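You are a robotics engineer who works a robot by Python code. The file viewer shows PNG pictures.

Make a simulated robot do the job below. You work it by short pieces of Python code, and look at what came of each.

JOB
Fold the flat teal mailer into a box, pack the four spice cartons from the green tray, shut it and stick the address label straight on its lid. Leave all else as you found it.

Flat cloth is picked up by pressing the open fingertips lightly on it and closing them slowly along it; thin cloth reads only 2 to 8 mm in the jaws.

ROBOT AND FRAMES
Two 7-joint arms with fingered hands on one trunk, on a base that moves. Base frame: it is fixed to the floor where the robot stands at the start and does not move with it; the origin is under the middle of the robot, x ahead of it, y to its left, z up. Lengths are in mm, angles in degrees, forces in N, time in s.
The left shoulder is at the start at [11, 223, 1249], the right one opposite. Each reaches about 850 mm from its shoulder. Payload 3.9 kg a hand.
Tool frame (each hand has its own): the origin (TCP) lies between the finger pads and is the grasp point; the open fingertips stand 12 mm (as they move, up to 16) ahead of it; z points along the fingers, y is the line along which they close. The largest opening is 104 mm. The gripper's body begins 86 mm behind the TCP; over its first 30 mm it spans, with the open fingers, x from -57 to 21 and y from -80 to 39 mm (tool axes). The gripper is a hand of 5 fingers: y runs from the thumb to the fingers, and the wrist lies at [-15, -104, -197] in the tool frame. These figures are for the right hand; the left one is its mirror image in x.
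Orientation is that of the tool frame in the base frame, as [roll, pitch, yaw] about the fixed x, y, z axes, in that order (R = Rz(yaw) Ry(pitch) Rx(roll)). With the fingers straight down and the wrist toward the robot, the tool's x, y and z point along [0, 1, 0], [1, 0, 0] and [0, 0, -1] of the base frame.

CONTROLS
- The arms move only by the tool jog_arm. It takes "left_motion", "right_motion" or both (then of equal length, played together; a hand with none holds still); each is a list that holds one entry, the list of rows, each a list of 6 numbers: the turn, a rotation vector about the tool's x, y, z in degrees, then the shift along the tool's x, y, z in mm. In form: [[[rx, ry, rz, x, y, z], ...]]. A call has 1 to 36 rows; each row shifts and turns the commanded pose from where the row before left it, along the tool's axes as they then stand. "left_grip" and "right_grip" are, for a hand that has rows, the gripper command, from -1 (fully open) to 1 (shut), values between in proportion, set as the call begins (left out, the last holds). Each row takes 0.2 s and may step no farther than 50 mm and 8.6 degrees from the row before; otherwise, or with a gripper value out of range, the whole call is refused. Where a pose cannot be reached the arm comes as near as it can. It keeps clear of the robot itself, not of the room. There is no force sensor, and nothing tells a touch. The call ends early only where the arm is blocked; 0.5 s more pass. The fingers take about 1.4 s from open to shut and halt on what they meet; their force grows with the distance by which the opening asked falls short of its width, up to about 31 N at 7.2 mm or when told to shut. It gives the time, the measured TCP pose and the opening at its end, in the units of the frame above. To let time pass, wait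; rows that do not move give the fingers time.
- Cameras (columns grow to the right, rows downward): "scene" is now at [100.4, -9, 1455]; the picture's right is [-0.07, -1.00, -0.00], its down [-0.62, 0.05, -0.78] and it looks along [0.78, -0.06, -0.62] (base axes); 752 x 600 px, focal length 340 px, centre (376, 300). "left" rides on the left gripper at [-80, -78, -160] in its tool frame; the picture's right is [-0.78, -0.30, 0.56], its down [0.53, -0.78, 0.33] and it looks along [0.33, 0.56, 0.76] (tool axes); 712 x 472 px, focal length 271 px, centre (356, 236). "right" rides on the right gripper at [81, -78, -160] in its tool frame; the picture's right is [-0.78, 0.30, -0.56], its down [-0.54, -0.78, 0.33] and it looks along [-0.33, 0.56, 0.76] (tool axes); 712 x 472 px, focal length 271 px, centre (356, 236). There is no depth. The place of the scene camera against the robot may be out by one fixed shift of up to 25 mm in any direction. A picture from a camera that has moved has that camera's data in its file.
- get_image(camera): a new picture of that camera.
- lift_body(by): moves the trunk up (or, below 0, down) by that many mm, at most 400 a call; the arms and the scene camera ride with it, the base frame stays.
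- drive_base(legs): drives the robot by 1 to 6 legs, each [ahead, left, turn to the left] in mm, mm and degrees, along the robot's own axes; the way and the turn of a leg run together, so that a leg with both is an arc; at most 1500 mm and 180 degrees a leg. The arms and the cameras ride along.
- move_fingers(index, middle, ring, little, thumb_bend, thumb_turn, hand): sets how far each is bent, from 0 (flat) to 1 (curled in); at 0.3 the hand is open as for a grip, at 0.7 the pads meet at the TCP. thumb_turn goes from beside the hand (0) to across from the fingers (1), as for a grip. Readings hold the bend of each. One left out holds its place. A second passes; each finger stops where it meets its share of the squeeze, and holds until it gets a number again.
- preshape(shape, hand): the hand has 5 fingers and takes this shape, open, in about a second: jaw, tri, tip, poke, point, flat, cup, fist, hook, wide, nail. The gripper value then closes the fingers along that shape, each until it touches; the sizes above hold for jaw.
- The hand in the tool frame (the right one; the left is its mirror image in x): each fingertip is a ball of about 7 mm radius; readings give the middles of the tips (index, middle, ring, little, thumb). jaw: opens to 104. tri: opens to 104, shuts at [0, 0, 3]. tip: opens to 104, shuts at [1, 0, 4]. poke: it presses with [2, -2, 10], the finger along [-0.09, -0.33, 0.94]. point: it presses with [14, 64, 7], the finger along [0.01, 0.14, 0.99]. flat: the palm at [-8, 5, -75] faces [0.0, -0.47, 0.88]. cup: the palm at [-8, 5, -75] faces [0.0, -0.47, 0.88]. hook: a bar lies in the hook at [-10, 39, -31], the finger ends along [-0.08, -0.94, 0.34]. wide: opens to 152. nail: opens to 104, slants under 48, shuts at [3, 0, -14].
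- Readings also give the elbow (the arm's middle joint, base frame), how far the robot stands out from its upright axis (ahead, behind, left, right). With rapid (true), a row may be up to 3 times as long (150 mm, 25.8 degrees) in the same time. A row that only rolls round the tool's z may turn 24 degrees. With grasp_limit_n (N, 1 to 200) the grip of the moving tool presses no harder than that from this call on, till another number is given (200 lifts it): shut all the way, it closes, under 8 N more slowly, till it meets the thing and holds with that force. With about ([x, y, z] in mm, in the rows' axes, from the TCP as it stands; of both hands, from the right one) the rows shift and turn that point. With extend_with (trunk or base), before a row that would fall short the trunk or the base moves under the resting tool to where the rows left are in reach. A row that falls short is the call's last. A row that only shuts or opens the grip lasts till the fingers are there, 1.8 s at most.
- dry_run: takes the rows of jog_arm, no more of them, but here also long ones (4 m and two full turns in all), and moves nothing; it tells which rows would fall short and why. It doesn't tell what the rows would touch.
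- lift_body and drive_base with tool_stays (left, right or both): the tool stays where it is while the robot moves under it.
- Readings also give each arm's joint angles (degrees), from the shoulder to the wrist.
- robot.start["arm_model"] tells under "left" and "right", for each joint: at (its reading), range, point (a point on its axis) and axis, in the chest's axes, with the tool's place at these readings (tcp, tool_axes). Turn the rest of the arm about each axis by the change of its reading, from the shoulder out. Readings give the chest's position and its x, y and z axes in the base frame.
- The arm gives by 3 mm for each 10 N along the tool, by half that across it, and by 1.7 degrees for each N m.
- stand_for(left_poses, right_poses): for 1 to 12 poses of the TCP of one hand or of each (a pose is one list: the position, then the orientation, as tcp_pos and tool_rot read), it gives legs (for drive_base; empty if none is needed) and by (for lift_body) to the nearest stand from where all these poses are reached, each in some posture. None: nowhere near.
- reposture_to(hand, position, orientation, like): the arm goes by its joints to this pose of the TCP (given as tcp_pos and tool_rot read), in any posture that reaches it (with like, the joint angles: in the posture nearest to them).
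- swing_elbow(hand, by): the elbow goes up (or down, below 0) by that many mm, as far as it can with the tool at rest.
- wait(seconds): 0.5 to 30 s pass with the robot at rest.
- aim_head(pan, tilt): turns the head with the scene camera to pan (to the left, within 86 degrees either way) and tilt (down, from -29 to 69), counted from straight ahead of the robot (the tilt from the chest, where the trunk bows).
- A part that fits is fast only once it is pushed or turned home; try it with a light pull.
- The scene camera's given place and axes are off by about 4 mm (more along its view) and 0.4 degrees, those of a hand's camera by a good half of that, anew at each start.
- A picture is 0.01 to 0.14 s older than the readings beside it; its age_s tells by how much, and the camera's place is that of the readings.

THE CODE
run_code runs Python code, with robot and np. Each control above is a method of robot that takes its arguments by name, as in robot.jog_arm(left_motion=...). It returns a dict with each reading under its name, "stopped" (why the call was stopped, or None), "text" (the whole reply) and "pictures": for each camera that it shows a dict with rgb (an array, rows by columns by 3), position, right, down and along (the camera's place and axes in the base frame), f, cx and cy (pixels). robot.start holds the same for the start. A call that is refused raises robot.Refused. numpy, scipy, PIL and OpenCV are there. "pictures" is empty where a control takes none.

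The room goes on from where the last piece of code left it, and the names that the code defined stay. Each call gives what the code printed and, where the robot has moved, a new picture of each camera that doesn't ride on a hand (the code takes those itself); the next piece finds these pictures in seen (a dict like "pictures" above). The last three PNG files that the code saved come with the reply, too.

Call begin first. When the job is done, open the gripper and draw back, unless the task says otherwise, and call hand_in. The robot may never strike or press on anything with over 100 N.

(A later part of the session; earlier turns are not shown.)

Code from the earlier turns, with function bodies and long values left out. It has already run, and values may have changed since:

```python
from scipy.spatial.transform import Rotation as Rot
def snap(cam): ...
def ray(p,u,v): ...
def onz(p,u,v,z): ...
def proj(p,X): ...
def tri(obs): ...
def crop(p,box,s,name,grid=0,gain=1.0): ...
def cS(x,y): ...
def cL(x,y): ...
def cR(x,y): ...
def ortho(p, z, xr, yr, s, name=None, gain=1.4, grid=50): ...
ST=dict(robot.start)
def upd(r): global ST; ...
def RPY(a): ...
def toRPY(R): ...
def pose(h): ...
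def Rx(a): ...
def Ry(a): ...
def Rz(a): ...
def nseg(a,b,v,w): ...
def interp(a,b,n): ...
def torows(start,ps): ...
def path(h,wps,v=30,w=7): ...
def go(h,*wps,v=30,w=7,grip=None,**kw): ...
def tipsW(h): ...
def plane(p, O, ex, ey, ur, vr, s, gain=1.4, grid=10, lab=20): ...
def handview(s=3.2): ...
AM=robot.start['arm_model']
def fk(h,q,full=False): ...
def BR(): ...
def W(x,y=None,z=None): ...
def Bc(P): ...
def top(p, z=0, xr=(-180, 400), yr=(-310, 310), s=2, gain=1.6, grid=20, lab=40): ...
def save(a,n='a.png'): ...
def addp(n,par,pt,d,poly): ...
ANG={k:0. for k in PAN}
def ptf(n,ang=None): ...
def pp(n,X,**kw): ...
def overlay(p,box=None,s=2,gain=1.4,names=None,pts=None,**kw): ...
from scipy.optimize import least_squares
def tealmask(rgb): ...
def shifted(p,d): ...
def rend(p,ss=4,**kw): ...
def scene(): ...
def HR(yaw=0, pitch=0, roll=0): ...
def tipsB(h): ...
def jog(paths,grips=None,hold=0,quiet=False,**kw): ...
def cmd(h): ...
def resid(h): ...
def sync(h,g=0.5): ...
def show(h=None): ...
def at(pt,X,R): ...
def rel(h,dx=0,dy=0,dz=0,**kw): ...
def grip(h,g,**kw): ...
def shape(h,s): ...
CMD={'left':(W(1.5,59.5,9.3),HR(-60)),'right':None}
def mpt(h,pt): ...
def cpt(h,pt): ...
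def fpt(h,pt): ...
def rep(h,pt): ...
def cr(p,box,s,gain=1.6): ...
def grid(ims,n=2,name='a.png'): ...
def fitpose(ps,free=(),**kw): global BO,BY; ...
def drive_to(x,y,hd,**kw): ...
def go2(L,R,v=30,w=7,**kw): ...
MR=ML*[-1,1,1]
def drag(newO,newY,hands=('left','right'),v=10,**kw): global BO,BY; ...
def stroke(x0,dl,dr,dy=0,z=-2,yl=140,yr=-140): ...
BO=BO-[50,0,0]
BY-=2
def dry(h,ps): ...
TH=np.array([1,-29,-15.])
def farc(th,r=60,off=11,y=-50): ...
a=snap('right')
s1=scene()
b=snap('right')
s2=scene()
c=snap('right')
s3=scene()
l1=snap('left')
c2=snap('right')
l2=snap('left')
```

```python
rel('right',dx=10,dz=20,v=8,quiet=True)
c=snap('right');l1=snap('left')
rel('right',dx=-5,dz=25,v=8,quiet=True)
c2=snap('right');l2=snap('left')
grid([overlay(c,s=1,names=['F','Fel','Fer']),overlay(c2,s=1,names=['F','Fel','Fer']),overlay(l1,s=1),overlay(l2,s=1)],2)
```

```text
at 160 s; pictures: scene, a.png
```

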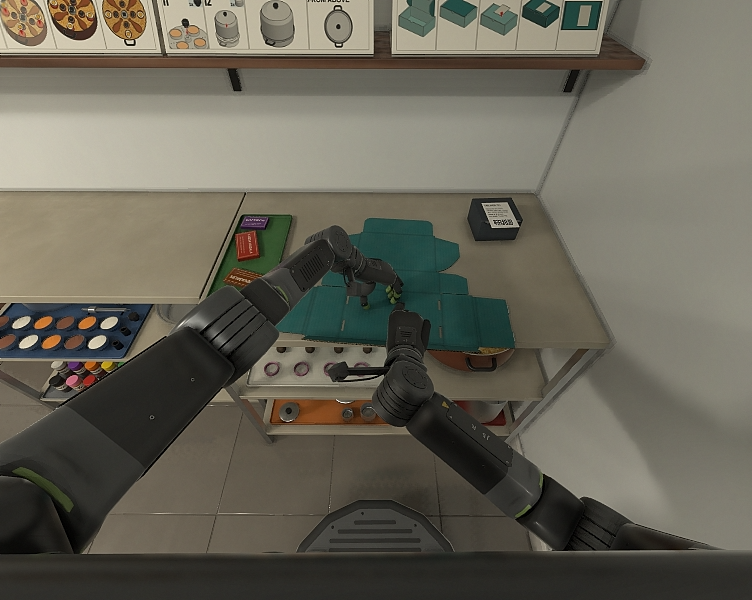

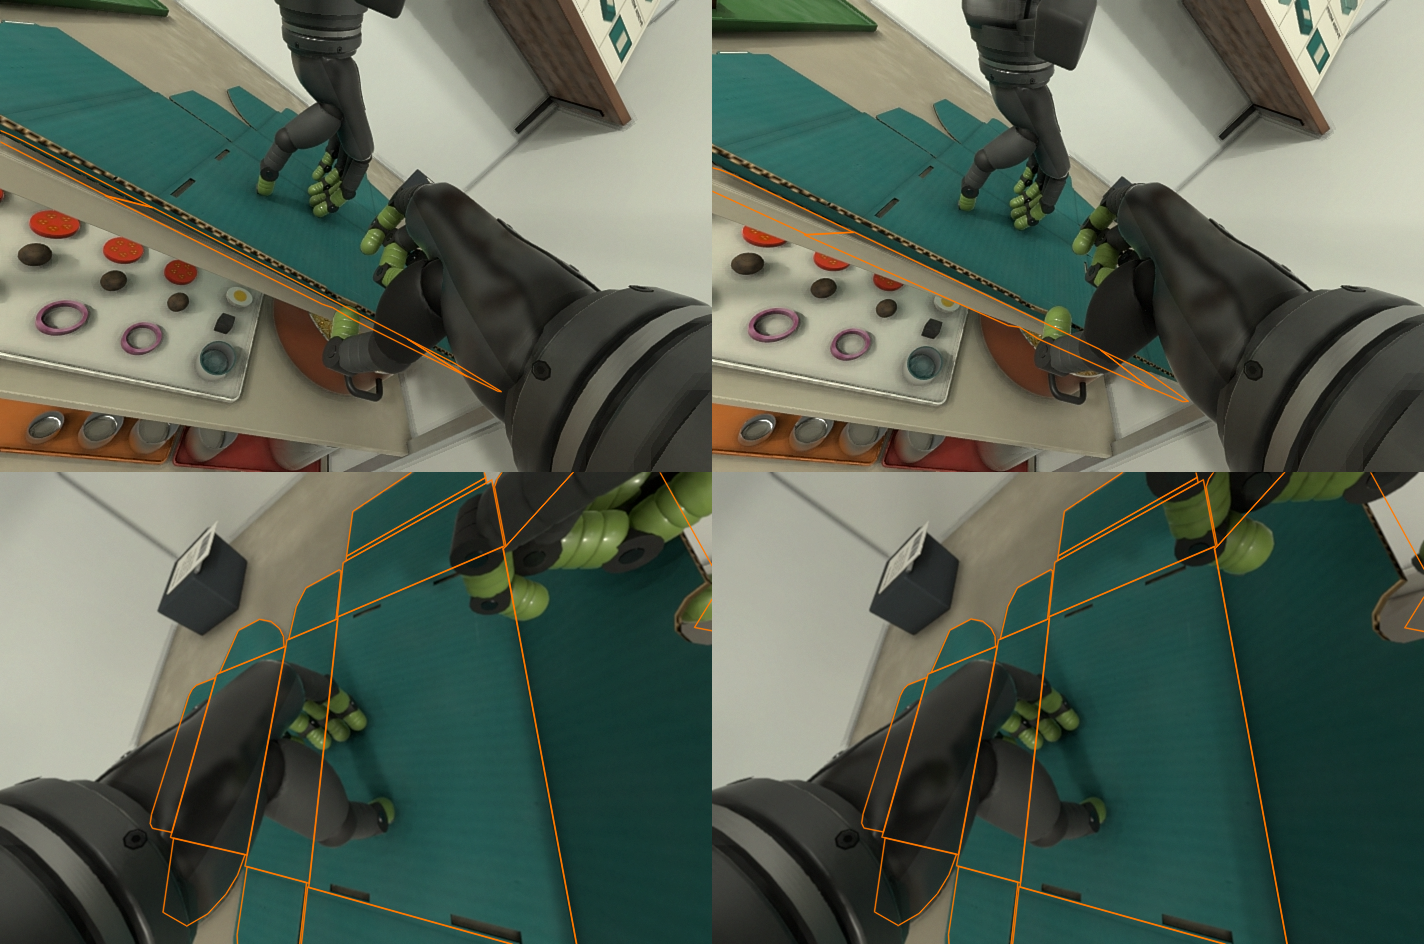

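```python
rel('right',dx=-35,dz=25,quiet=True)
shape('right','point');print(ST['right_fingertips'])
PR=np.array([14,64.5,0.]);PL=PR*[-1,1,1]
def farc2(th,r=58,off=8.5,y=-22,pitch=None):
    t=np.radians(th)
    X=[-76-r*np.cos(t)-off*np.sin(t),y,-2+r*np.sin(t)-off*np.cos(t)]
    return at(PR,X,HR(0,np.interp(th,[40,90,130],[30,15,5]) if pitch is None else pitch))
go('right',at(PR,[-160,-22,90],HR(0,30)),at(PR,[-160,-22,35],HR(0,30)))
go('right',*[farc2(t) for t in range(45,121,15)],v=10)
b=snap('right');lb=snap('left')
go('right',*[farc2(t) for t in range(105,59,-15)],at(PR,[-140,-22,60],HR(0,20)),v=15)
c=snap('right');lc=snap('left')
N3=['F','Fel','Fer','floor']
grid([overlay(b,s=1,names=N3,F=120),overlay(c,s=1,names=N3,F=90),overlay(lb,s=1,names=N3,F=120),overlay(lc,s=1,names=N3,F=90)],2)
```

```text
[[13.8, 63.9, -1.0], [-8.9, -8.1, -52.3], [-25.2, -10.0, -57.0], [-37.0, -9.8, -60.5], [18.0, 34.5, -28.1]]
right [-213.9  -39.2    1.7] err [ 1.9 -3.2 -1. ] [-0.1 -0.2 -0. ] w 95.9 J [ -4  20 -59 108 -59 -67  82] elb [  52 -207  937]
right [-118.6  -37.    44.7] err [-0.3 -1.   0.6] [0.2 0.  0.2] w 0.0 J [ 16  15 -45 107 -13 -79  53] elb [ 167 -192  944]
right [-199.7  -37.1   37.3] err [ 0.9 -1.1 -0.6] [-0.1 -0.2  0.1] w 0.0 J [  0  19 -54 117 -40 -74  65] elb [  74 -201  933]
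at 170 s; pictures: scene, a.png
```

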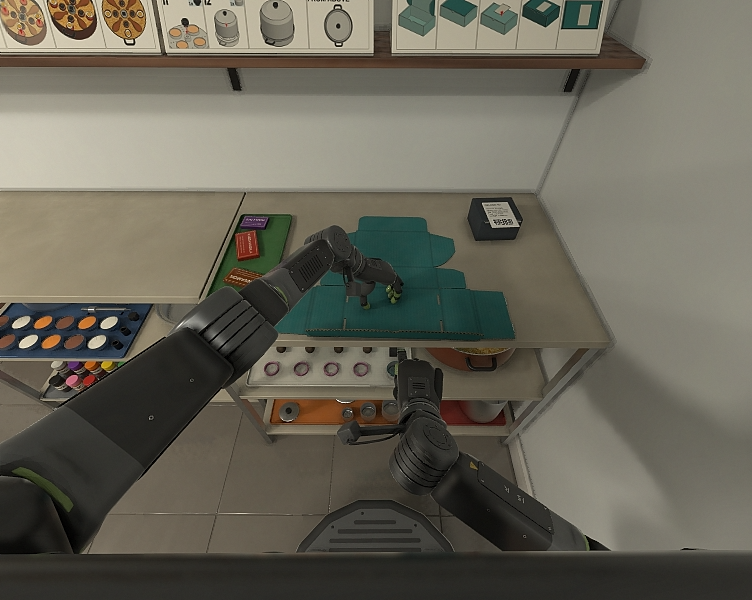

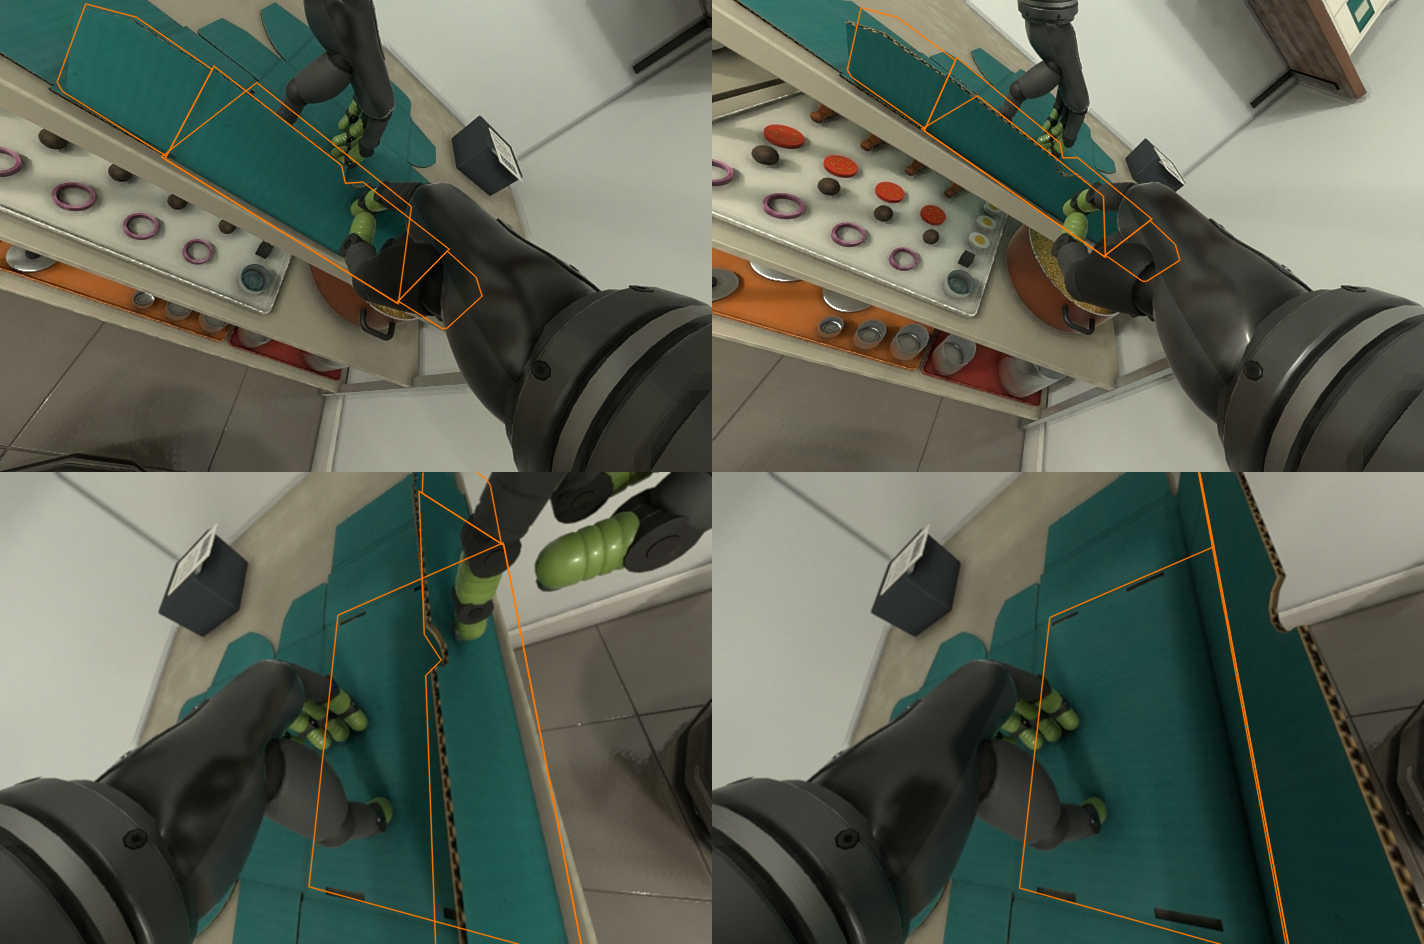

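```python
def solve(obs,free,posefree=False,setit=True):
    global BO,BY
    b0=BO.copy();y0=BY;A0=dict(ANG)
    def f(x):
        global BO,BY
        if posefree: BO=b0+[x[-3],x[-2],0];BY=y0+x[-1]
        k={n:A0[n]+v for n,v in zip(free,x)};res=[]
        for p,uv,n,*P in obs:
            q=proj(p,W(pp(n,[list(a)+[0] for a in P],**k)));uv=np.array(uv,float)
            if len(P)==1: res+=list(q[0]-uv)
            else:
                d=q[1]-q[0];d/=np.linalg.norm(d);res.append(d[0]*(uv-q[0])[1]-d[1]*(uv-q[0])[0])
        return np.array(res)
    r=least_squares(f,np.zeros(len(free)+3*posefree),diff_step=None,x_scale=1.);f(r.x)
    out={n:round(float(A0[n]+v),1) for n,v in zip(free,r.x)}
    print(out,BO,round(BY,2),'res',r.fun)
    if setit: ANG.update(out)
    else: BO=b0;BY=y0
    return out
FT=((-151.5,-100),(-151.5,100))
ANG['F']=72
s=scene();fitpose([s])
solve([(lb,(440,715-472),'F',*FT),(lb,(458,900-472),'F',*FT)],['F'],setit=False)
solve([(lc,(1345-712,730-472),'F',*FT),(lc,(1260-712,520-472),'F',*FT),(c,(950-712,88),'F',*FT)],['F'])
grid([overlay(c,s=1,names=N3),overlay(lc,s=1)],2)
save(overlay(s,(230,190,560,440),3),'b.png')
```

```text
fit [647.2   2.1 785. ] -8.59 {} 1427
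{'F': 108.6} [647.2   2.1 785. ] -8.59 res [-1.5  1.2]
{'F': 67.6} [647.2   2.1 785. ] -8.59 res [ 1.7  0.6 -9.1]
at 170 s; pictures: a.png, b.png
```

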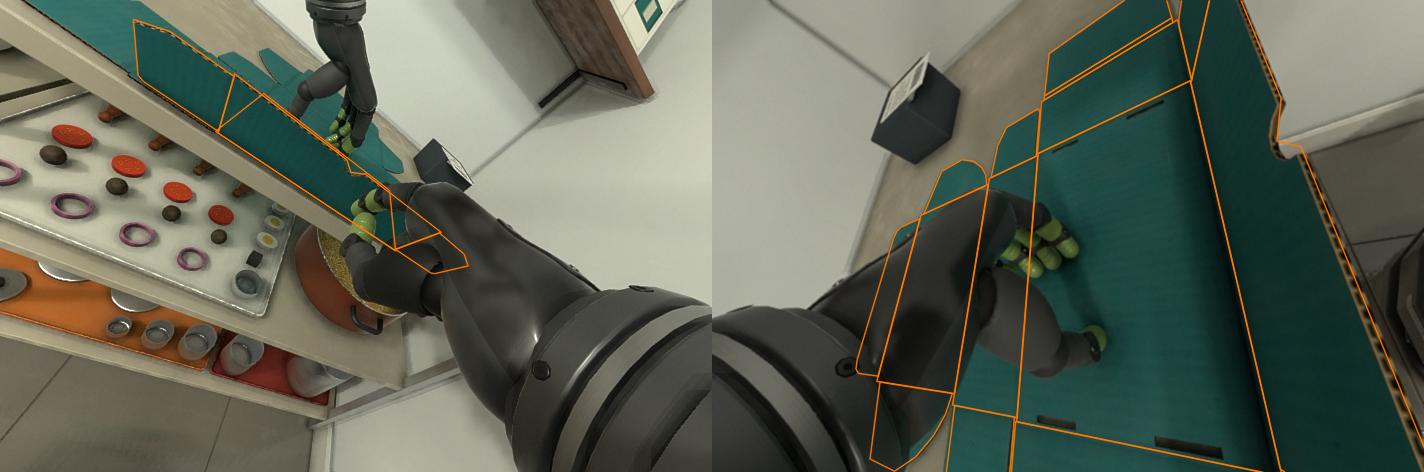

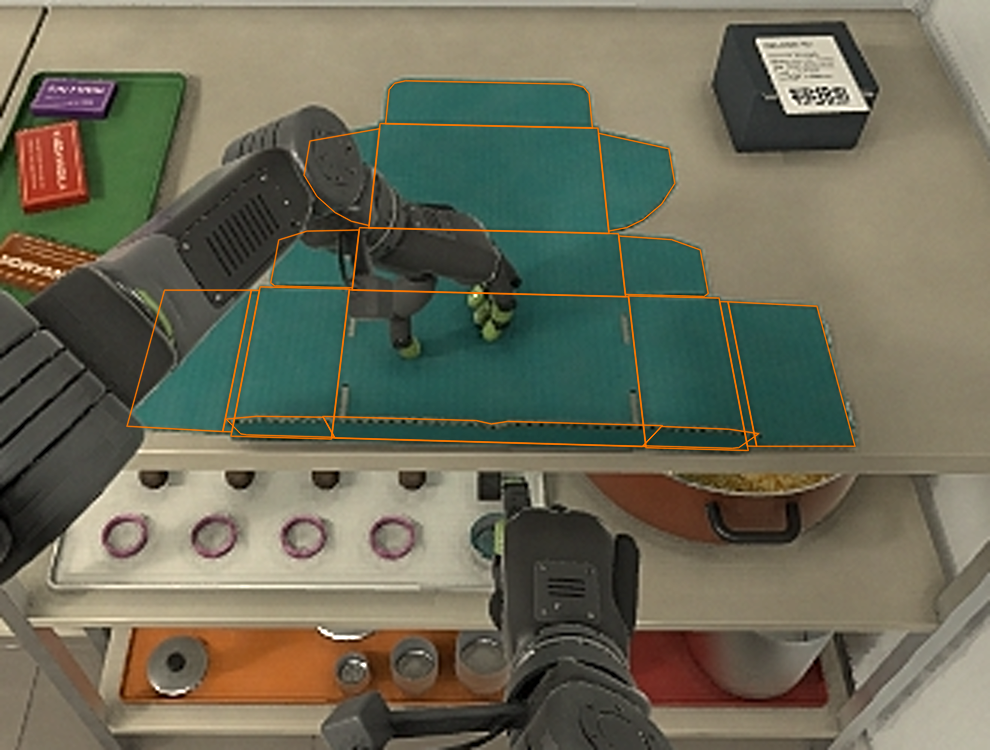

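```python
rel('left',dz=-2)
go('right',*[farc2(t,y=-8) for t in list(range(60,121,15))+[131]],v=15)
lb=snap('left');s1=scene()
go('right',*[farc2(t,y=-8) for t in range(115,69,-15)],at(PR,[-130,-8,60],HR(0,20)),v=15)
c=snap('right');lc=snap('left');s=scene()
ANG['F']=88;fitpose([s])
grid([overlay(lb,s=1,names=N3,F=130),overlay(lc,s=1,names=N3),overlay(c,s=1,names=N3)],2)
```

```text
left [23.  30.5 10.1] err [ 1.2 -1.6  6.1] [-0.1 -0.1 -0.1] w 52.4 J [ 59  -5 -48  21  73 -53 -65] elb [ 405  256 1088]
right [-107.7  -20.9   43.4] err [0.9 1.1 1.7] [ 0.  -0.4  0.1] w 96.0 J [ 20  14 -46 102  -7 -78  50] elb [ 190 -191  952]
right [-187.8  -21.6   37.4] err [ 2.8  0.4 -0.5] [ 0.1 -0.3  0.2] w 0.0 J [  4  20 -53 115 -35 -70  63] elb [  96 -212  936]
fit [649.2   1.6 785. ] -8.27 {} 1402
at 176 s; pictures: scene, a.png
```

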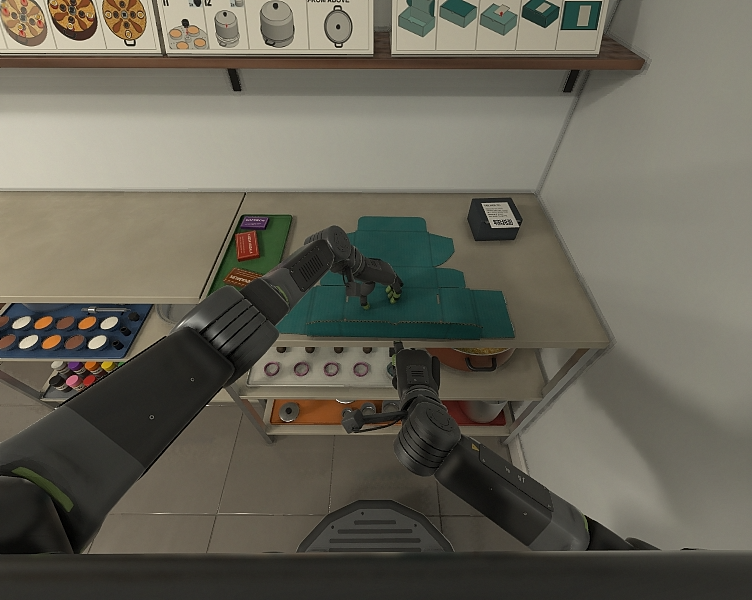

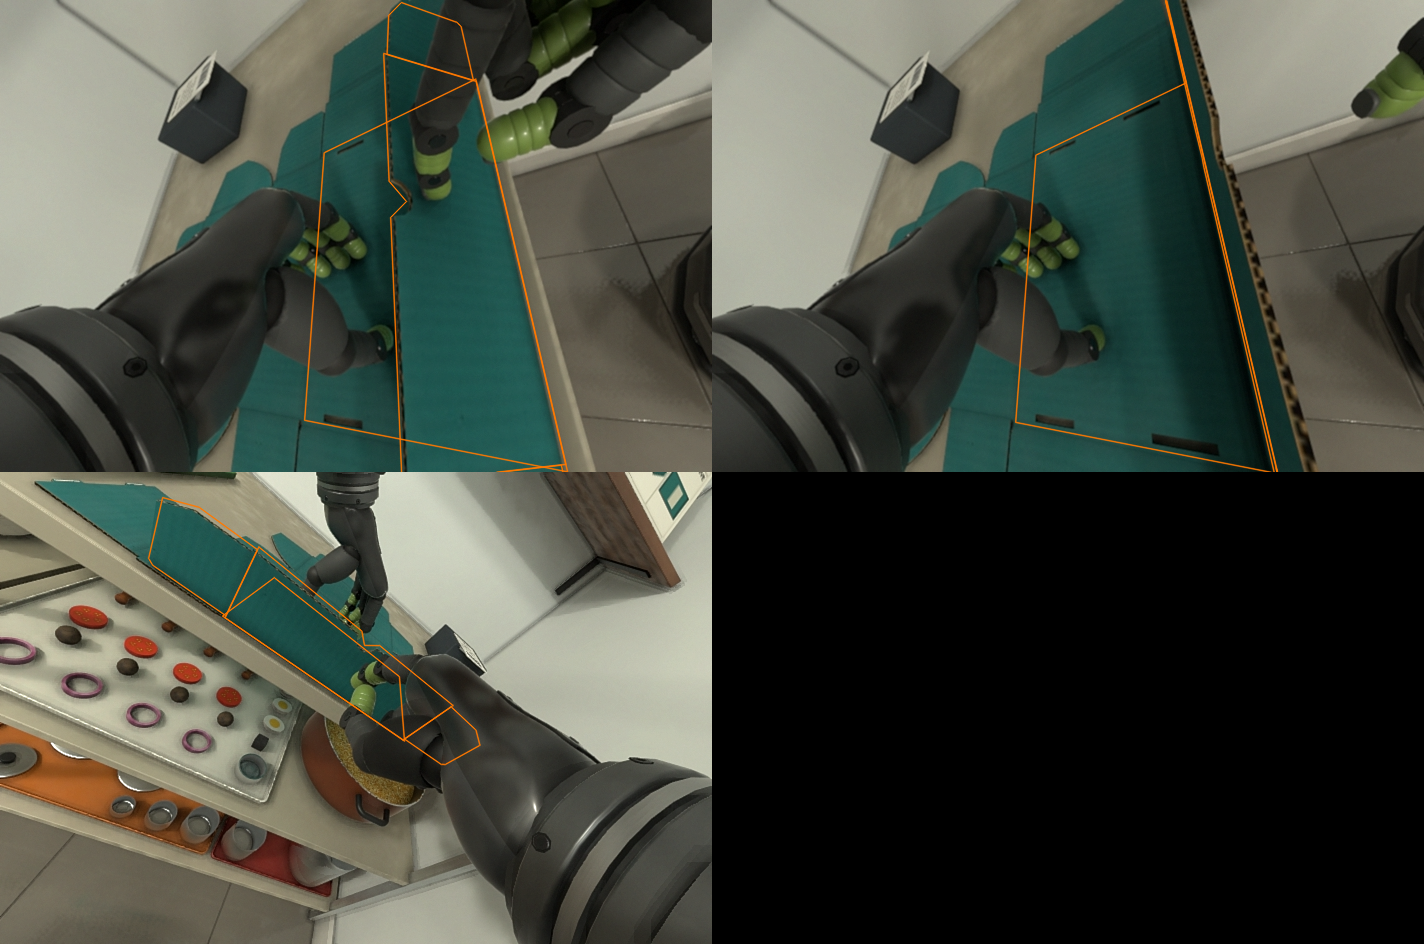

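```python
solve([(lb,(398,260),'F',*FT),(lb,(403,420),'F',*FT)],['F'],setit=False)
solve([(lc,(1266-712,305),'F',*FT),(lc,(1195-712,35),'F',*FT)],['F'])
go('right',*[farc2(t,y=-8) for t in list(range(75,121,15))+[130,139]],v=15)
lb=snap('left')
go('right',*[farc2(t,y=-8) for t in range(125,69,-15)],at(PR,[-130,-8,60],HR(0,20)),v=15)
c=snap('right');lc=snap('left');s=scene()
ANG['F']=88;fitpose([s])
grid([overlay(lb,s=1,names=N3,F=135),overlay(lc,s=1,names=N3)],2)
```

```text
{'F': 126.8} [649.2   1.6 785. ] -8.27 res [-1.5  1.2]
{'F': 82.2} [649.2   1.6 785. ] -8.27 res [ 1.3 -2.2]
right [-101.   -22.9   37.4] err [ 1.1 -0.9  0.6] [ 0.1 -0.3  0.1] w 95.8 J [ 21  14 -45 100  -7 -76  49] elb [ 191 -188  952]
right [-189.1  -22.4   38. ] err [ 1.5 -0.4  0.1] [ 0.  -0.1  0.2] w 0.0 J [  4  20 -53 115 -34 -71  63] elb [  96 -213  936]
fit [649.2   1.2 785. ] -8.03 {} 1366
at 180 s; pictures: scene, a.png
```

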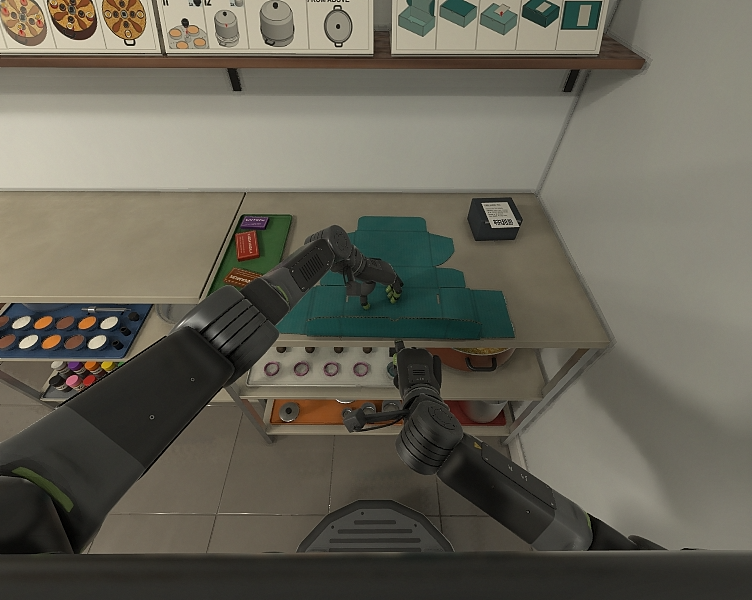

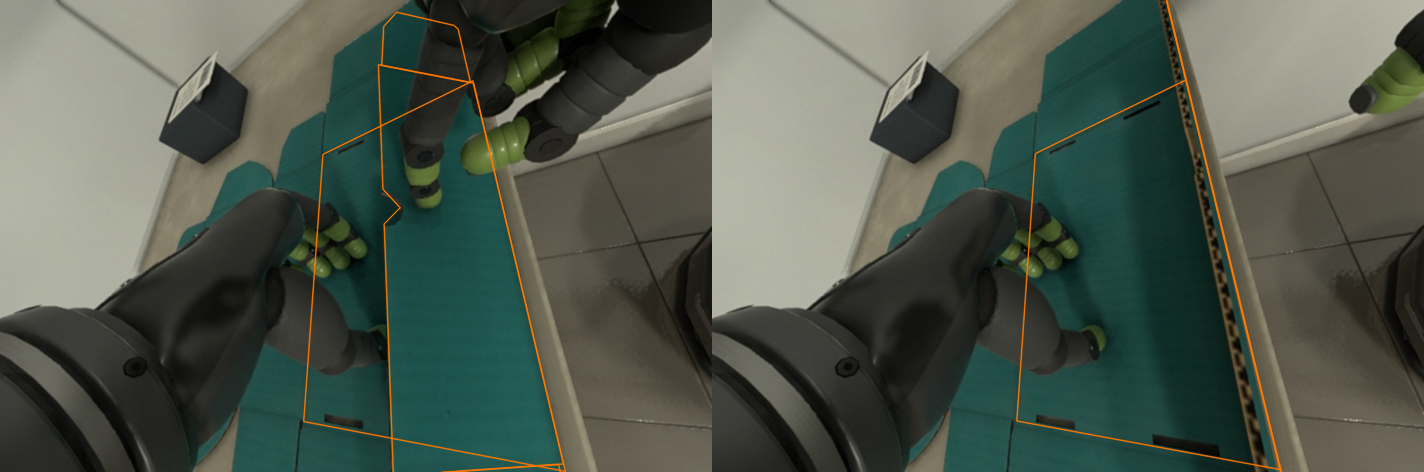

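```python
ANG['F']=90
go('right',(W(-200,-150,160),HR(0,10)))
go('left',W(15,40,110),(W(-60,160,200),HR(-15)))
upd(robot.lift_body(by=-120,tool_stays='both'));CMD['left']=CMD['right']=None
print(ST['chest position'],ST['chest axes'],ST['trunk travel left (down, up)'],ST['stands out']);show()
def ik(h,T,q0=None,wq=.002,chest=None):
    m=AM[h];lo,hi=np.array(m['range']).T
    q0=np.array(ST[h+'_joint angles'] if q0 is None else q0,float)
    old=ST['chest position']
    if chest is not None: ST['chest position']=list(np.array(old)+chest)
    def f(q):
        P,R=fk(h,q);return np.r_[(P-T[0])/3,np.degrees(Rot.from_matrix(R.T@T[1]).as_rotvec()),wq*(q-q0)]
    r=least_squares(f,np.clip(q0,lo+3.1,hi-3.1),bounds=(lo+3,hi-3))
    el=fk(h,r.x,True)[2][3];ST['chest position']=old
    return r.x,float(np.linalg.norm(r.fun[:6])),el
def ikpath(h,Ts,q0=None,chest=None,every=1):
    q=q0
    for i,T in enumerate(Ts):
        q,e,el=ik(h,T,q,chest=chest)
        if i%every==0 or i==len(Ts)-1: print(i,q.round(0).astype(int),'e%.1f'%e,'elb',el.round(0).astype(int),'wrist',Bc(T[0]+T[1]@[-15 if h=='right' else 15,-104,-197]).round(0).astype(int))
    return q
```

```text
right [-201.4 -152.3  162.6] err [-1.4 -2.3  2.6] [-0.1 -0.1  0.1] w 0.0 J [ 10  42 -32 141   6 -88  51] elb [ 107 -328 1004]
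left [-59.3 162.2 199.5] err [ 0.7  2.2 -0.5] [-0.2 -0.1 -0.1] w 52.3 J [ 54  35 -55 106  41 -79  40] elb [ 374  477 1094]
[65.3, 115.5, 1223.7] [[0.9929, -0.1183, -0.012], [0.1183, 0.993, 0.0002], [0.0118, -0.0016, 0.9999]] [-336.0, 56.0] [579.0, 343.0, 475.0, 507.0]
left [-60.7 162.  199.4] err [0. 0. 0.] [0. 0. 0.] w 52.3 J [ 57  35 -53 107  43 -83  39] elb [ 385  479 1080]
right [-199.  -152.5  161.8] err [0. 0. 0.] [0. 0. 0.] w 0.0 J [ 13  41 -30 143  10 -93  50] elb [ 126 -326  979]
at 186 s; pictures: scene
```

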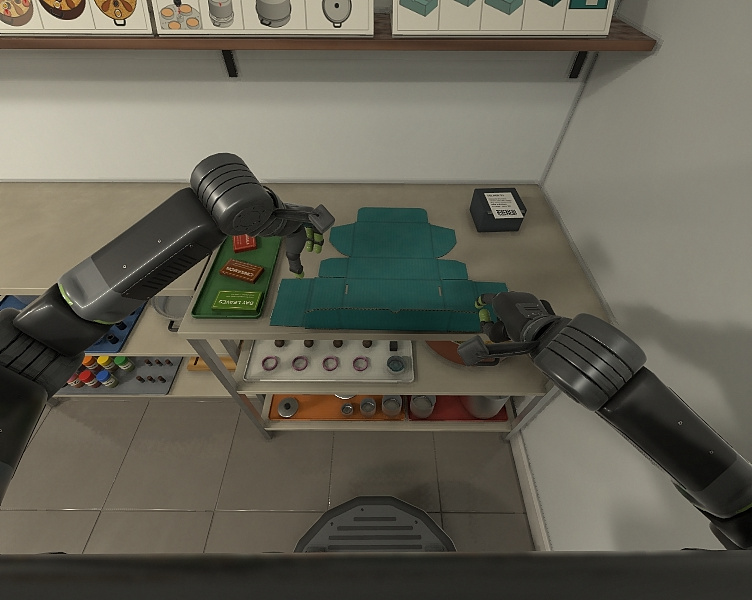

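```python
print(ST['text'][-400:])
go2([(W(0,190,200),HR(-15,10))],[(W(-20,-120,200),HR(0,15))])
r=upd(robot.lift_body(by=-100,tool_stays='both'));CMD['left']=CMD['right']=None
print(r['text'][-400:]);show()
```

```text
, -93.1, 49.7]
right_elbow: [126.5, -325.8, 979.0]
right hand out of reach, approached as far as the arm can: row 1
trunk travel left (down, up): [-336.0, 56.0]
robot x, y, heading: [90.1, 110.1, -6.8]
stands out: [579.0, 343.0, 475.0, 507.0]
chest position: [65.3, 115.5, 1223.7]
chest axes: [[0.9929, -0.1183, -0.012], [0.1183, 0.993, 0.0002], [0.0118, -0.0016, 0.9999]]
head pan, tilt: [0.1, 50.0]
left [  0.6 190.3 198.6] err [ 0.6  0.3 -1.4] [0.1 0.2 0.2] w 52.3 J [ 55  37 -51 100  38 -69  34] elb [ 380  485 1074]
right [ -20.8 -120.3  195.9] err [-0.8 -0.3 -4.1] [0.1 0.1 0. ] w 0.0 J [ 38  27 -34 112  12 -84  40] elb [ 255 -270  996]
, -27.3]]
right_joint angles: [53.5, 24.9, -29.6, 117.8, 19.3, -101.5, 37.9]
right_elbow: [321.2, -270.7, 932.6]
trunk travel left (down, up): [-236.0, 156.0]
robot x, y, heading: [90.1, 110.1, -6.8]
stands out: [634.0, 399.0, 487.0, 426.0]
chest position: [87.8, 112.3, 1121.3]
chest axes: [[0.9891, -0.1178, -0.0885], [0.1183, 0.993, -0.0002], [0.0879, -0.0103, 0.9961]]
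head pan, tilt: [0.1, 50.0]
left [ -0.2 191.3 200. ] err [0. 0. 0.] [0. 0. 0.] w 52.3 J [ 69  37 -46 106  46 -83  34] elb [ 418  482 1012]
right [ -21.3 -120.1  197.7] err [0. 0. 0.] [0. 0. 0.] w 0.0 J [  54   25  -30  118   19 -102   38] elb [ 321 -271  933]
at 191 s; pictures: scene
```

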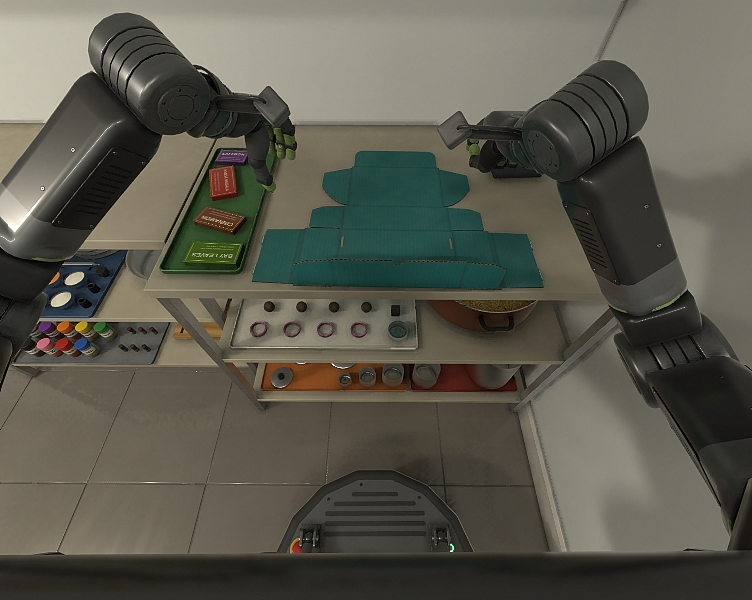

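```python
def unit(v): v=np.array(v,float);return v/np.linalg.norm(v)
def frame(f,n):
    f=unit(f);n=np.array(n,float);n=unit(n-f*(n@f));return np.array([f,n,np.cross(f,n)]).T
def FN(f,n): return BR()@frame(f,n)@frame([0,.78,.63],[0,-.63,.78]).T
def barc(th,r=85,y=-80,f=None,roll=None,off=9):
    t=np.radians(th)
    X=[76+r*np.cos(t)+off*np.sin(t),y,-2+r*np.sin(t)-off*np.cos(t)]
    X[2]=max(X[2],8)
    if f is None: f=[np.interp(th,[0,30,60,90,135],v) for v in([.3,.15,-.05,-.2,-.15],[1,1,1,1,1],[-.4,-.22,-.15,-.2,-.35])]
    a=np.radians(th if roll is None else roll)
    return at(MR,X,FN(f,[-np.sin(a),0,np.cos(a)]))
Ts=[barc(t) for t in range(0,136,15)]
for q0 in ([50,20,-30,50,60,-60,120],[50,20,-30,50,-100,60,-60],[50,20,0,50,130,-60,100]):
    print();ikpath('right',Ts,q0,chest=np.array([135,-20,0]))
```

```text
0 [ 35  20  -2  68 100 -79 100] e0.0 elb [ 392 -263  862] wrist [  83 -327  101]
1 [ 39  19  -1  58 103 -89  78] e0.0 elb [ 410 -261  873] wrist [ 100 -338   85]
2 [ 43  19  -1  52 106 -98  61] e0.0 elb [ 426 -263  886] wrist [ 113 -347   84]
3 [  47   19   -3   46  105 -107   44] e0.0 elb [ 443 -266  904] wrist [ 130 -352   95]
4 [  52   23  -14   40  113 -112   27] e0.0 elb [ 453 -281  925] wrist [ 143 -353  101]
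5 [  54   27  -27   44  120 -112   12] e0.0 elb [ 449 -302  937] wrist [ 145 -349  119]
6 [  55   31  -36   48  124 -112   -3] e0.0 elb [ 445 -318  947] wrist [ 144 -345  132]
7 [  50   36  -34   61  120 -107  -12] e0.0 elb [ 415 -337  936] wrist [ 117 -342  145]
8 [  45   39  -31   71  116 -102  -23] e0.0 elb [ 390 -351  929] wrist [  92 -339  153]
9 [ 40  42 -30  78 112 -98 -35] e0.0 elb [ 367 -360  923] wrist [  68 -336  155]

0 [ 35  24  -9  68 -74  75 -81] e0.0 elb [ 387 -282  870] wrist [  83 -327  101]
1 [  39   22   -8   58  -71   85 -103] e0.0 elb [ 406 -276  879] wrist [ 100 -338   85]
2 [  43   22   -7   52  -69   95 -120] e0.0 elb [ 422 -275  890] wrist [ 113 -347   84]
3 [  48   22   -9   46  -69  105 -137] e0.0 elb [ 440 -276  907] wrist [ 130 -352   95]
4 [  52   23  -14   40  -67  112 -153] e0.0 elb [ 453 -281  924] wrist [ 143 -353  101]
5 [  54   27  -27   44  -60  112 -168] e0.0 elb [ 449 -302  937] wrist [ 145 -349  119]
6 [  46   28  -17   59  -68  112 -169] e8.0 elb [ 421 -307  912] wrist [ 144 -345  132]
7 [  38   28   -7   75  -77  112 -169] e15.4 elb [ 391 -302  885] wrist [ 117 -342  145]
8 [  33   27   -3   88  -84  112 -169] e25.5 elb [ 370 -300  871] wrist [  92 -339  153]
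9 [  31   33   -9  100  -90  106 -169] e37.1 elb [ 351 -325  879] wrist [  68 -336  155]

0 [ 37  29 -17  68 115 -70  97] e0.0 elb [ 384 -305  882] wrist [  83 -327  101]
1 [ 40  26 -16  58 117 -81  75] e0.0 elb [ 403 -294  888] wrist [ 100 -338   85]
2 [ 44  25 -15  52 119 -92  58] e0.0 elb [ 419 -290  897] wrist [ 113 -347   84]
3 [  48   24  -16   46  118 -102   42] e0.0 elb [ 437 -289  913] wrist [ 130 -352   95]
4 [  52   24  -18   40  116 -111   26] e0.0 elb [ 452 -286  927] wrist [ 143 -353  101]
5 [  54   27  -27   44  120 -112   12] e0.0 elb [ 449 -302  937] wrist [ 145 -349  119]
6 [  55   31  -36   48  124 -112   -3] e0.0 elb [ 445 -318  947] wrist [ 144 -345  132]
7 [  50   36  -34   61  120 -107  -12] e0.0 elb [ 415 -337  936] wrist [ 117 -342  145]
8 [  45   39  -31   71  116 -102  -23] e0.0 elb [ 390 -351  929] wrist [  92 -339  153]
9 [ 40  42 -30  78 112 -98 -35] e0.0 elb [ 367 -360  923] wrist [  68 -336  155]
at 191 s; pictures: none, as the robot has not moved
```

```python
drive_to(222,97,-7)
shape('right','flat')
T1=at(MR,[60,-90,200],FN([.5,1,-.6],[0,0,-1]))
T2=at(MR,[90,-130,170],FN([.3,1,-.4],[-1,0,0]))
T3=at(MR,[150,-190,110],FN([.4,1,-.4],[0,0,1]))
go('left',(W(-20,190,170),HR(-10,10)))
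ps=path('right',[T1,T2,T3]);ikpath('right',ps,every=4);dry('right',ps)
ikpath('left',[(W(-76,30,50),HR(0)),(W(-76,30,110),HR(0,10))]);
```

```text
[223.2, 99.8, -7.0] [634.0, 399.0, 487.0, 426.0]
left [-18.4 189.7 171. ] err [ 1.6 -0.3  1. ] [-0.2  0.  -0.2] w 52.3 J [ 58  45 -45 140  41 -98  57] elb [512 515 984]
0 [ 51  28 -27 120  26 -98  33] e0.0 elb [ 439 -298  927] wrist [ -43 -152  359]
4 [ 42  38 -15 122  53 -87  10] e0.0 elb [ 382 -344  922] wrist [ -56 -233  349]
8 [ 36  43  -6 117  79 -88 -17] e0.0 elb [ 347 -366  924] wrist [ -48 -295  338]
12 [ 39  43  -6 107  91 -94 -11] e0.0 elb [ 359 -364  929] wrist [ -13 -326  333]
16 [ 40  41  -6  98 100 -96   7] e0.0 elb [ 365 -359  926] wrist [  16 -353  311]
20 [ 36  41  -4  93 108 -95  25] e0.0 elb [ 354 -355  915] wrist [  23 -375  275]
24 [ 36  40  -4  85 113 -93  42] e0.0 elb [ 355 -352  912] wrist [  40 -400  238]
28 [ 36  40  -4  78 117 -89  61] e0.0 elb [ 357 -351  912] wrist [  50 -419  210]
32 [ 36  40  -5  75 119 -83  83] e0.0 elb [ 354 -353  913] wrist [  51 -429  196]
36 [ 36  42  -7  75 120 -74 108] e0.0 elb [ 351 -361  919] wrist [  50 -430  200]
every row is in reach
right 
0 [  63   15  -81  126   25 -112   90] e0.0 elb [568 348 950] wrist [-180   45  247]
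1 [  86   13  -94  133   36 -112  110] e0.0 elb [ 611  329 1066] wrist [-213   45  286]
at 196 s; pictures: scene
```

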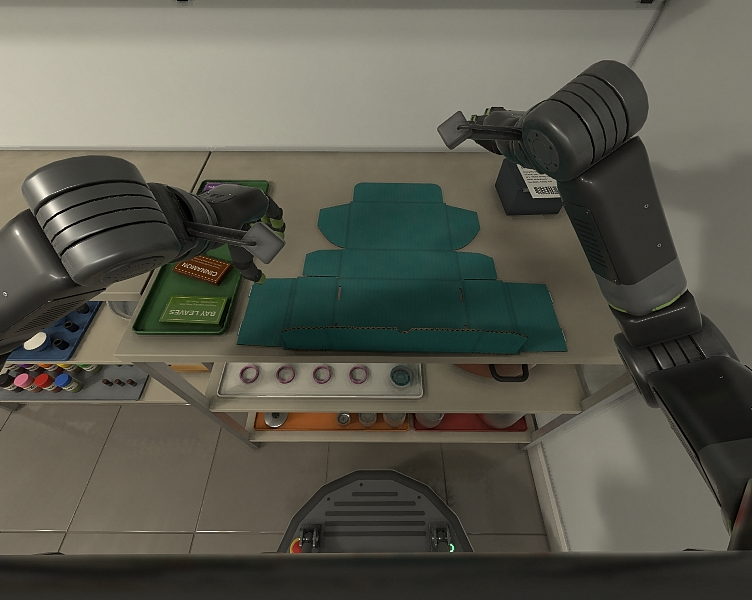

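```python
def barc(th,r=95,y=-80,f=None,roll=None,off=9):
    t=np.radians(th)
    X=[76+r*np.cos(t)+off*np.sin(t),y,-2+r*np.sin(t)-off*np.cos(t)]
    X[2]=max(X[2],8)
    if f is None: f=[np.interp(th,[0,30,60,90,135],v) for v in([.35,.15,-.03,-.12,-.1],[1,1,1,1,1],[-.4,-.22,-.15,-.2,-.3])]
    a=np.radians(th if roll is None else roll)
    return at(MR,X,FN(f,[-np.sin(a),0,np.cos(a)]))
for ch in ([0,0,0],[-10,0,50],[-30,0,20]):
    print(ch)
    ikpath('left',[(W(-76,60,50),HR(0,12)),(W(-76,60,100),HR(0,12))],chest=np.array(ch))
    ikpath('right',[barc(t) for t in range(0,136,15)],[35,20,-2,68,100,-79,100],chest=np.array(ch),every=3)
```

```text
[0, 0, 0]
0 [  36   15  -68  134  -12 -112   63] e0.0 elb [466 363 846] wrist [-219   75  221]
1 [  19   -5  -49  137  -30 -112   29] e0.0 elb [375 264 806] wrist [-219   75  271]
0 [ 35  20  -2  67  99 -77 100] e0.0 elb [ 391 -257  861] wrist [  81 -324  100]
3 [  49   20   -3   44  105 -107   44] e0.0 elb [ 449 -263  911] wrist [ 134 -352  102]
6 [  48   29  -19   57  115 -112    5] e0.0 elb [ 424 -306  919] wrist [ 123 -348  142]
9 [  32   35  -14   82  105 -104  -32] e0.0 elb [ 351 -329  887] wrist [  48 -341  151]
[-10, 0, 50]
0 [  42   22  -78  128   -8 -104   76] e0.0 elb [478 395 921] wrist [-219   75  221]
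1 [  46   19  -74  133   -3 -112   73] e0.0 elb [497 377 932] wrist [-219   75  271]
0 [ 37  17  -2  55 100 -78  89] e0.0 elb [ 395 -246  915] wrist [  81 -324  100]
3 [  58   17   -7   18  100 -110   26] e0.0 elb [ 474 -254  997] wrist [ 134 -352  102]
6 [  64   37  -72   43  149 -100  -18] e0.0 elb [ 439 -335 1032] wrist [ 123 -348  142]
9 [ 54  51 -68  73 136 -79 -53] e0.0 elb [ 365 -390 1032] wrist [  48 -341  151]
[-30, 0, 20]
0 [  46   21  -75  129   -2 -106   75] e0.0 elb [478 390 907] wrist [-219   75  221]
1 [  61   21  -79  133   11 -112   83] e0.0 elb [528 382 964] wrist [-219   75  271]
0 [ 41  17  -3  54  99 -78  93] e0.0 elb [ 393 -248  899] wrist [  81 -324  100]
3 [  67   16   -8    7   97 -110   24] e0.2 elb [ 479 -251 1008] wrist [ 134 -352  102]
6 [  69   35  -76   40  153 -102  -16] e0.0 elb [ 436 -328 1021] wrist [ 123 -348  142]
9 [ 61  51 -72  71 138 -80 -51] e0.0 elb [ 362 -390 1020] wrist [  48 -341  151]
at 196 s; pictures: none, as the robot has not moved
```

```python
import contextlib
@contextlib.contextmanager
def stand(x,y,hd,dz=0):
    X,Y,Hd=ST['robot x, y, heading'];c=np.array(ST['chest position']);C=np.array(ST['chest axes'])
    dR=Rz(hd-Hd);ST['chest position']=list(dR@(c-[X,Y,0])+[x,y,dz]);ST['chest axes']=(C@dR.T).tolist()
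    try: yield
    finally: ST['chest position']=list(c);ST['chest axes']=C.tolist()
for stn in [(190,90,12,0),(180,80,18,20),(200,100,10,20)]:
    print(stn)
    with stand(*stn):
        ikpath('left',[(W(-76,40,50),HR(0,8)),(W(-76,40,100),HR(0,8)),at([0,59,3],[0,10,6],HR(-15))],[50,20,-60,110,10,-100,60])
        ikpath('right',[barc(t) for t in range(0,136,15)],[35,20,-2,68,100,-79,100],every=3)
```

```text
(190, 90, 12, 0)
0 [  49    2  -73  116    5 -100   60] e0.0 elb [408 354 885] wrist [-206   55  231]
1 [  53   -2  -69  118    9 -108   59] e0.0 elb [428 340 904] wrist [-206   55  281]
2 [ 49   2 -71 105  19 -87  45] e0.0 elb [411 358 888] wrist [-154   67  206]
0 [ 18  30  19  78 103 -75 103] e0.0 elb [ 390 -268  849] wrist [  81 -324  100]
3 [  31   33   17   59  111 -106   50] e0.0 elb [ 446 -270  881] wrist [ 134 -352  102]
6 [  26   41    8   69  116 -112   10] e0.0 elb [ 425 -310  896] wrist [ 123 -348  142]
9 [   9   39   19   90  104 -107  -29] e0.0 elb [ 355 -319  870] wrist [  48 -341  151]
(180, 80, 18, 20)
0 [ 48   0 -75 110   6 -93  58] e0.0 elb [370 354 903] wrist [-206   55  231]
1 [  52   -3  -71  113   10 -100   56] e0.0 elb [390 343 920] wrist [-206   55  281]
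2 [ 50  -1 -73  98  20 -81  42] e0.0 elb [378 351 909] wrist [-154   67  206]
0 [ 12  30  26  77 104 -75 100] e0.0 elb [ 389 -267  863] wrist [  81 -324  100]
3 [  24   34   24   59  111 -106   47] e0.0 elb [ 446 -270  894] wrist [ 134 -352  102]
6 [  18   41   17   69  115 -112    7] e0.0 elb [ 424 -308  907] wrist [ 123 -348  142]
9 [   2   37   27   91  102 -107  -32] e0.0 elb [ 353 -314  881] wrist [  48 -341  151]
(200, 100, 10, 20)
0 [  46    3  -76  116    2 -100   63] e0.0 elb [415 360 894] wrist [-206   55  231]
1 [  50   -1  -71  119    6 -107   60] e0.0 elb [435 345 911] wrist [-206   55  281]
2 [ 47   3 -73 105  16 -86  48] e0.0 elb [420 365 899] wrist [-154   67  206]
0 [ 19  29  17  74 104 -76  99] e0.0 elb [ 390 -260  867] wrist [  81 -324  100]
3 [  32   32   14   54  110 -107   46] e0.0 elb [ 448 -264  902] wrist [ 134 -352  102]
6 [  27   41    4   66  116 -112    5] e0.0 elb [ 424 -306  917] wrist [ 123 -348  142]
9 [   9   40   14   88  104 -105  -34] e0.0 elb [ 351 -318  892] wrist [  48 -341  151]
at 196 s; pictures: none, as the robot has not moved
```

```python
drive_to(190,90,12)
go('left',(W(-40,200,170),HR(0,8)))
T1=at(MR,[110,-60,200],FN([.6,1,-.6],[0,0,-1]))
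T2=at(MR,[150,-100,160],FN([.5,1,-.4],[-1,0,0]))
T3=at(MR,[185,-150,100],FN([.6,1,-.45],[0,0,1]))
def safe_go(h,*wps,v=30,w=7,chunk=6,**kw):
    ps=path(h,wps,v,w)
    for i in range(0,len(ps),chunk):
        jog({h:ps[i:i+chunk]},quiet=True,**kw)
        e=ST['right_elbow'];cl=e[1]-(-396-0.12*(e[0]-288))
        if cl<35:
            show(h);raise RuntimeError('elbow near wall %.0f'%cl)
    show(h)
safe_go('right',T1,T2,T3)
s=scene();save(overlay(s,(250,150,752,450),2))
```

```text
[192.6, 92.2, 12.0] [652.0, 399.0, 523.0, 426.0]
left [-39.6 199.3 170.9] err [ 0.4 -0.7  0.9] [0.1 0.1 0.2] w 52.3 J [ 66  23 -55 123  36 -99  53] elb [430 484 979]
right [ 174.4 -186.3  201.2] err [-1.2  0.3 -0.8] [ 0.1  0.2 -0.2] w 0.0 J [ 10  43  22  92 109 -60 119] elb [ 358 -340  890]
at 210 s; pictures: scene, a.png
```

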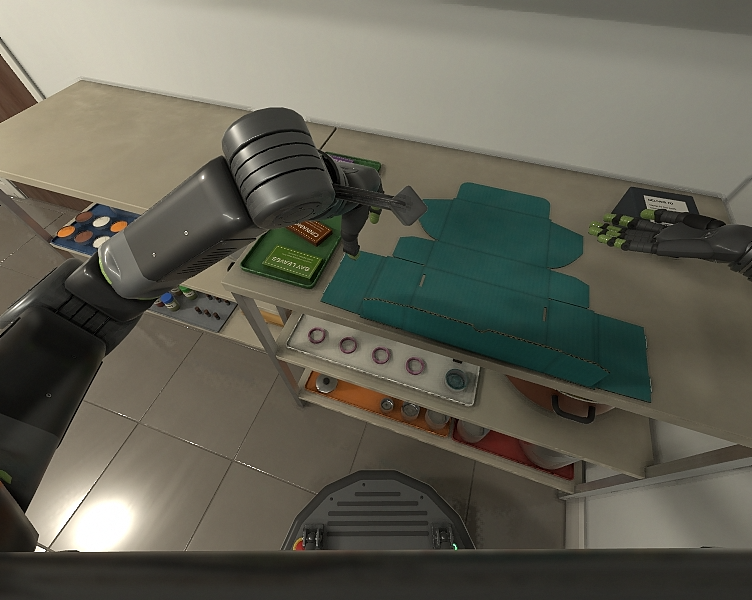

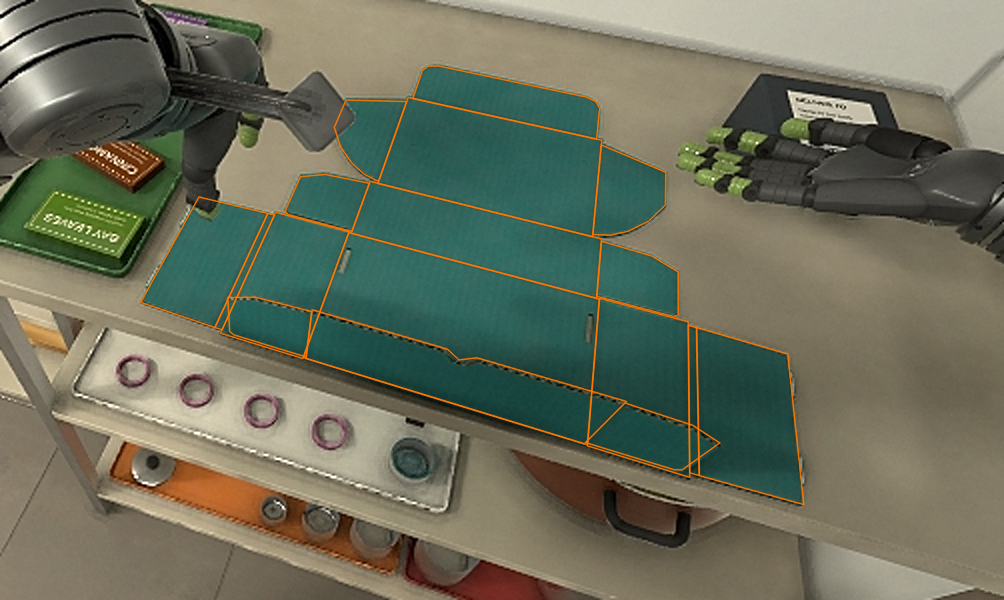

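```python
upd(robot.aim_head(pan=-20,tilt=45))
go('left',(W(-76,35,115),HR(0,5)),W(-76,35,50),v=25)
grip('left',1)
go('left',(W(-72,35,100),HR(0,0,-4)),v=10)
s=scene();pr=snap('right')
save(overlay(s,(150,150,700,450),2));save(cr(pr,(0,0,712,472),2,1.3),'b.png')
```

```text
left [-76.1  34.1  51.8] err [-0.1 -0.9  1.8] [-0.1 -0.2 -0.4] w 52.3 J [ 70   4 -88 115  24 -96  82] elb [470 381 981]
left [-76.1  34.5  51.5] err [-0.1 -0.5  1.5] [-0.  -0.2 -0.1] w 0.0 J [ 70   4 -88 115  24 -96  82] elb [470 381 981]
left [-69.7  32.9 100.1] err [ 2.3 -2.1  0.1] [ 0.   0.  -0.1] w 0.0 J [ 73   4 -79 114  36 -97  79] elb [ 480  382 1001]
at 219 s; pictures: scene, a.png, b.png
```

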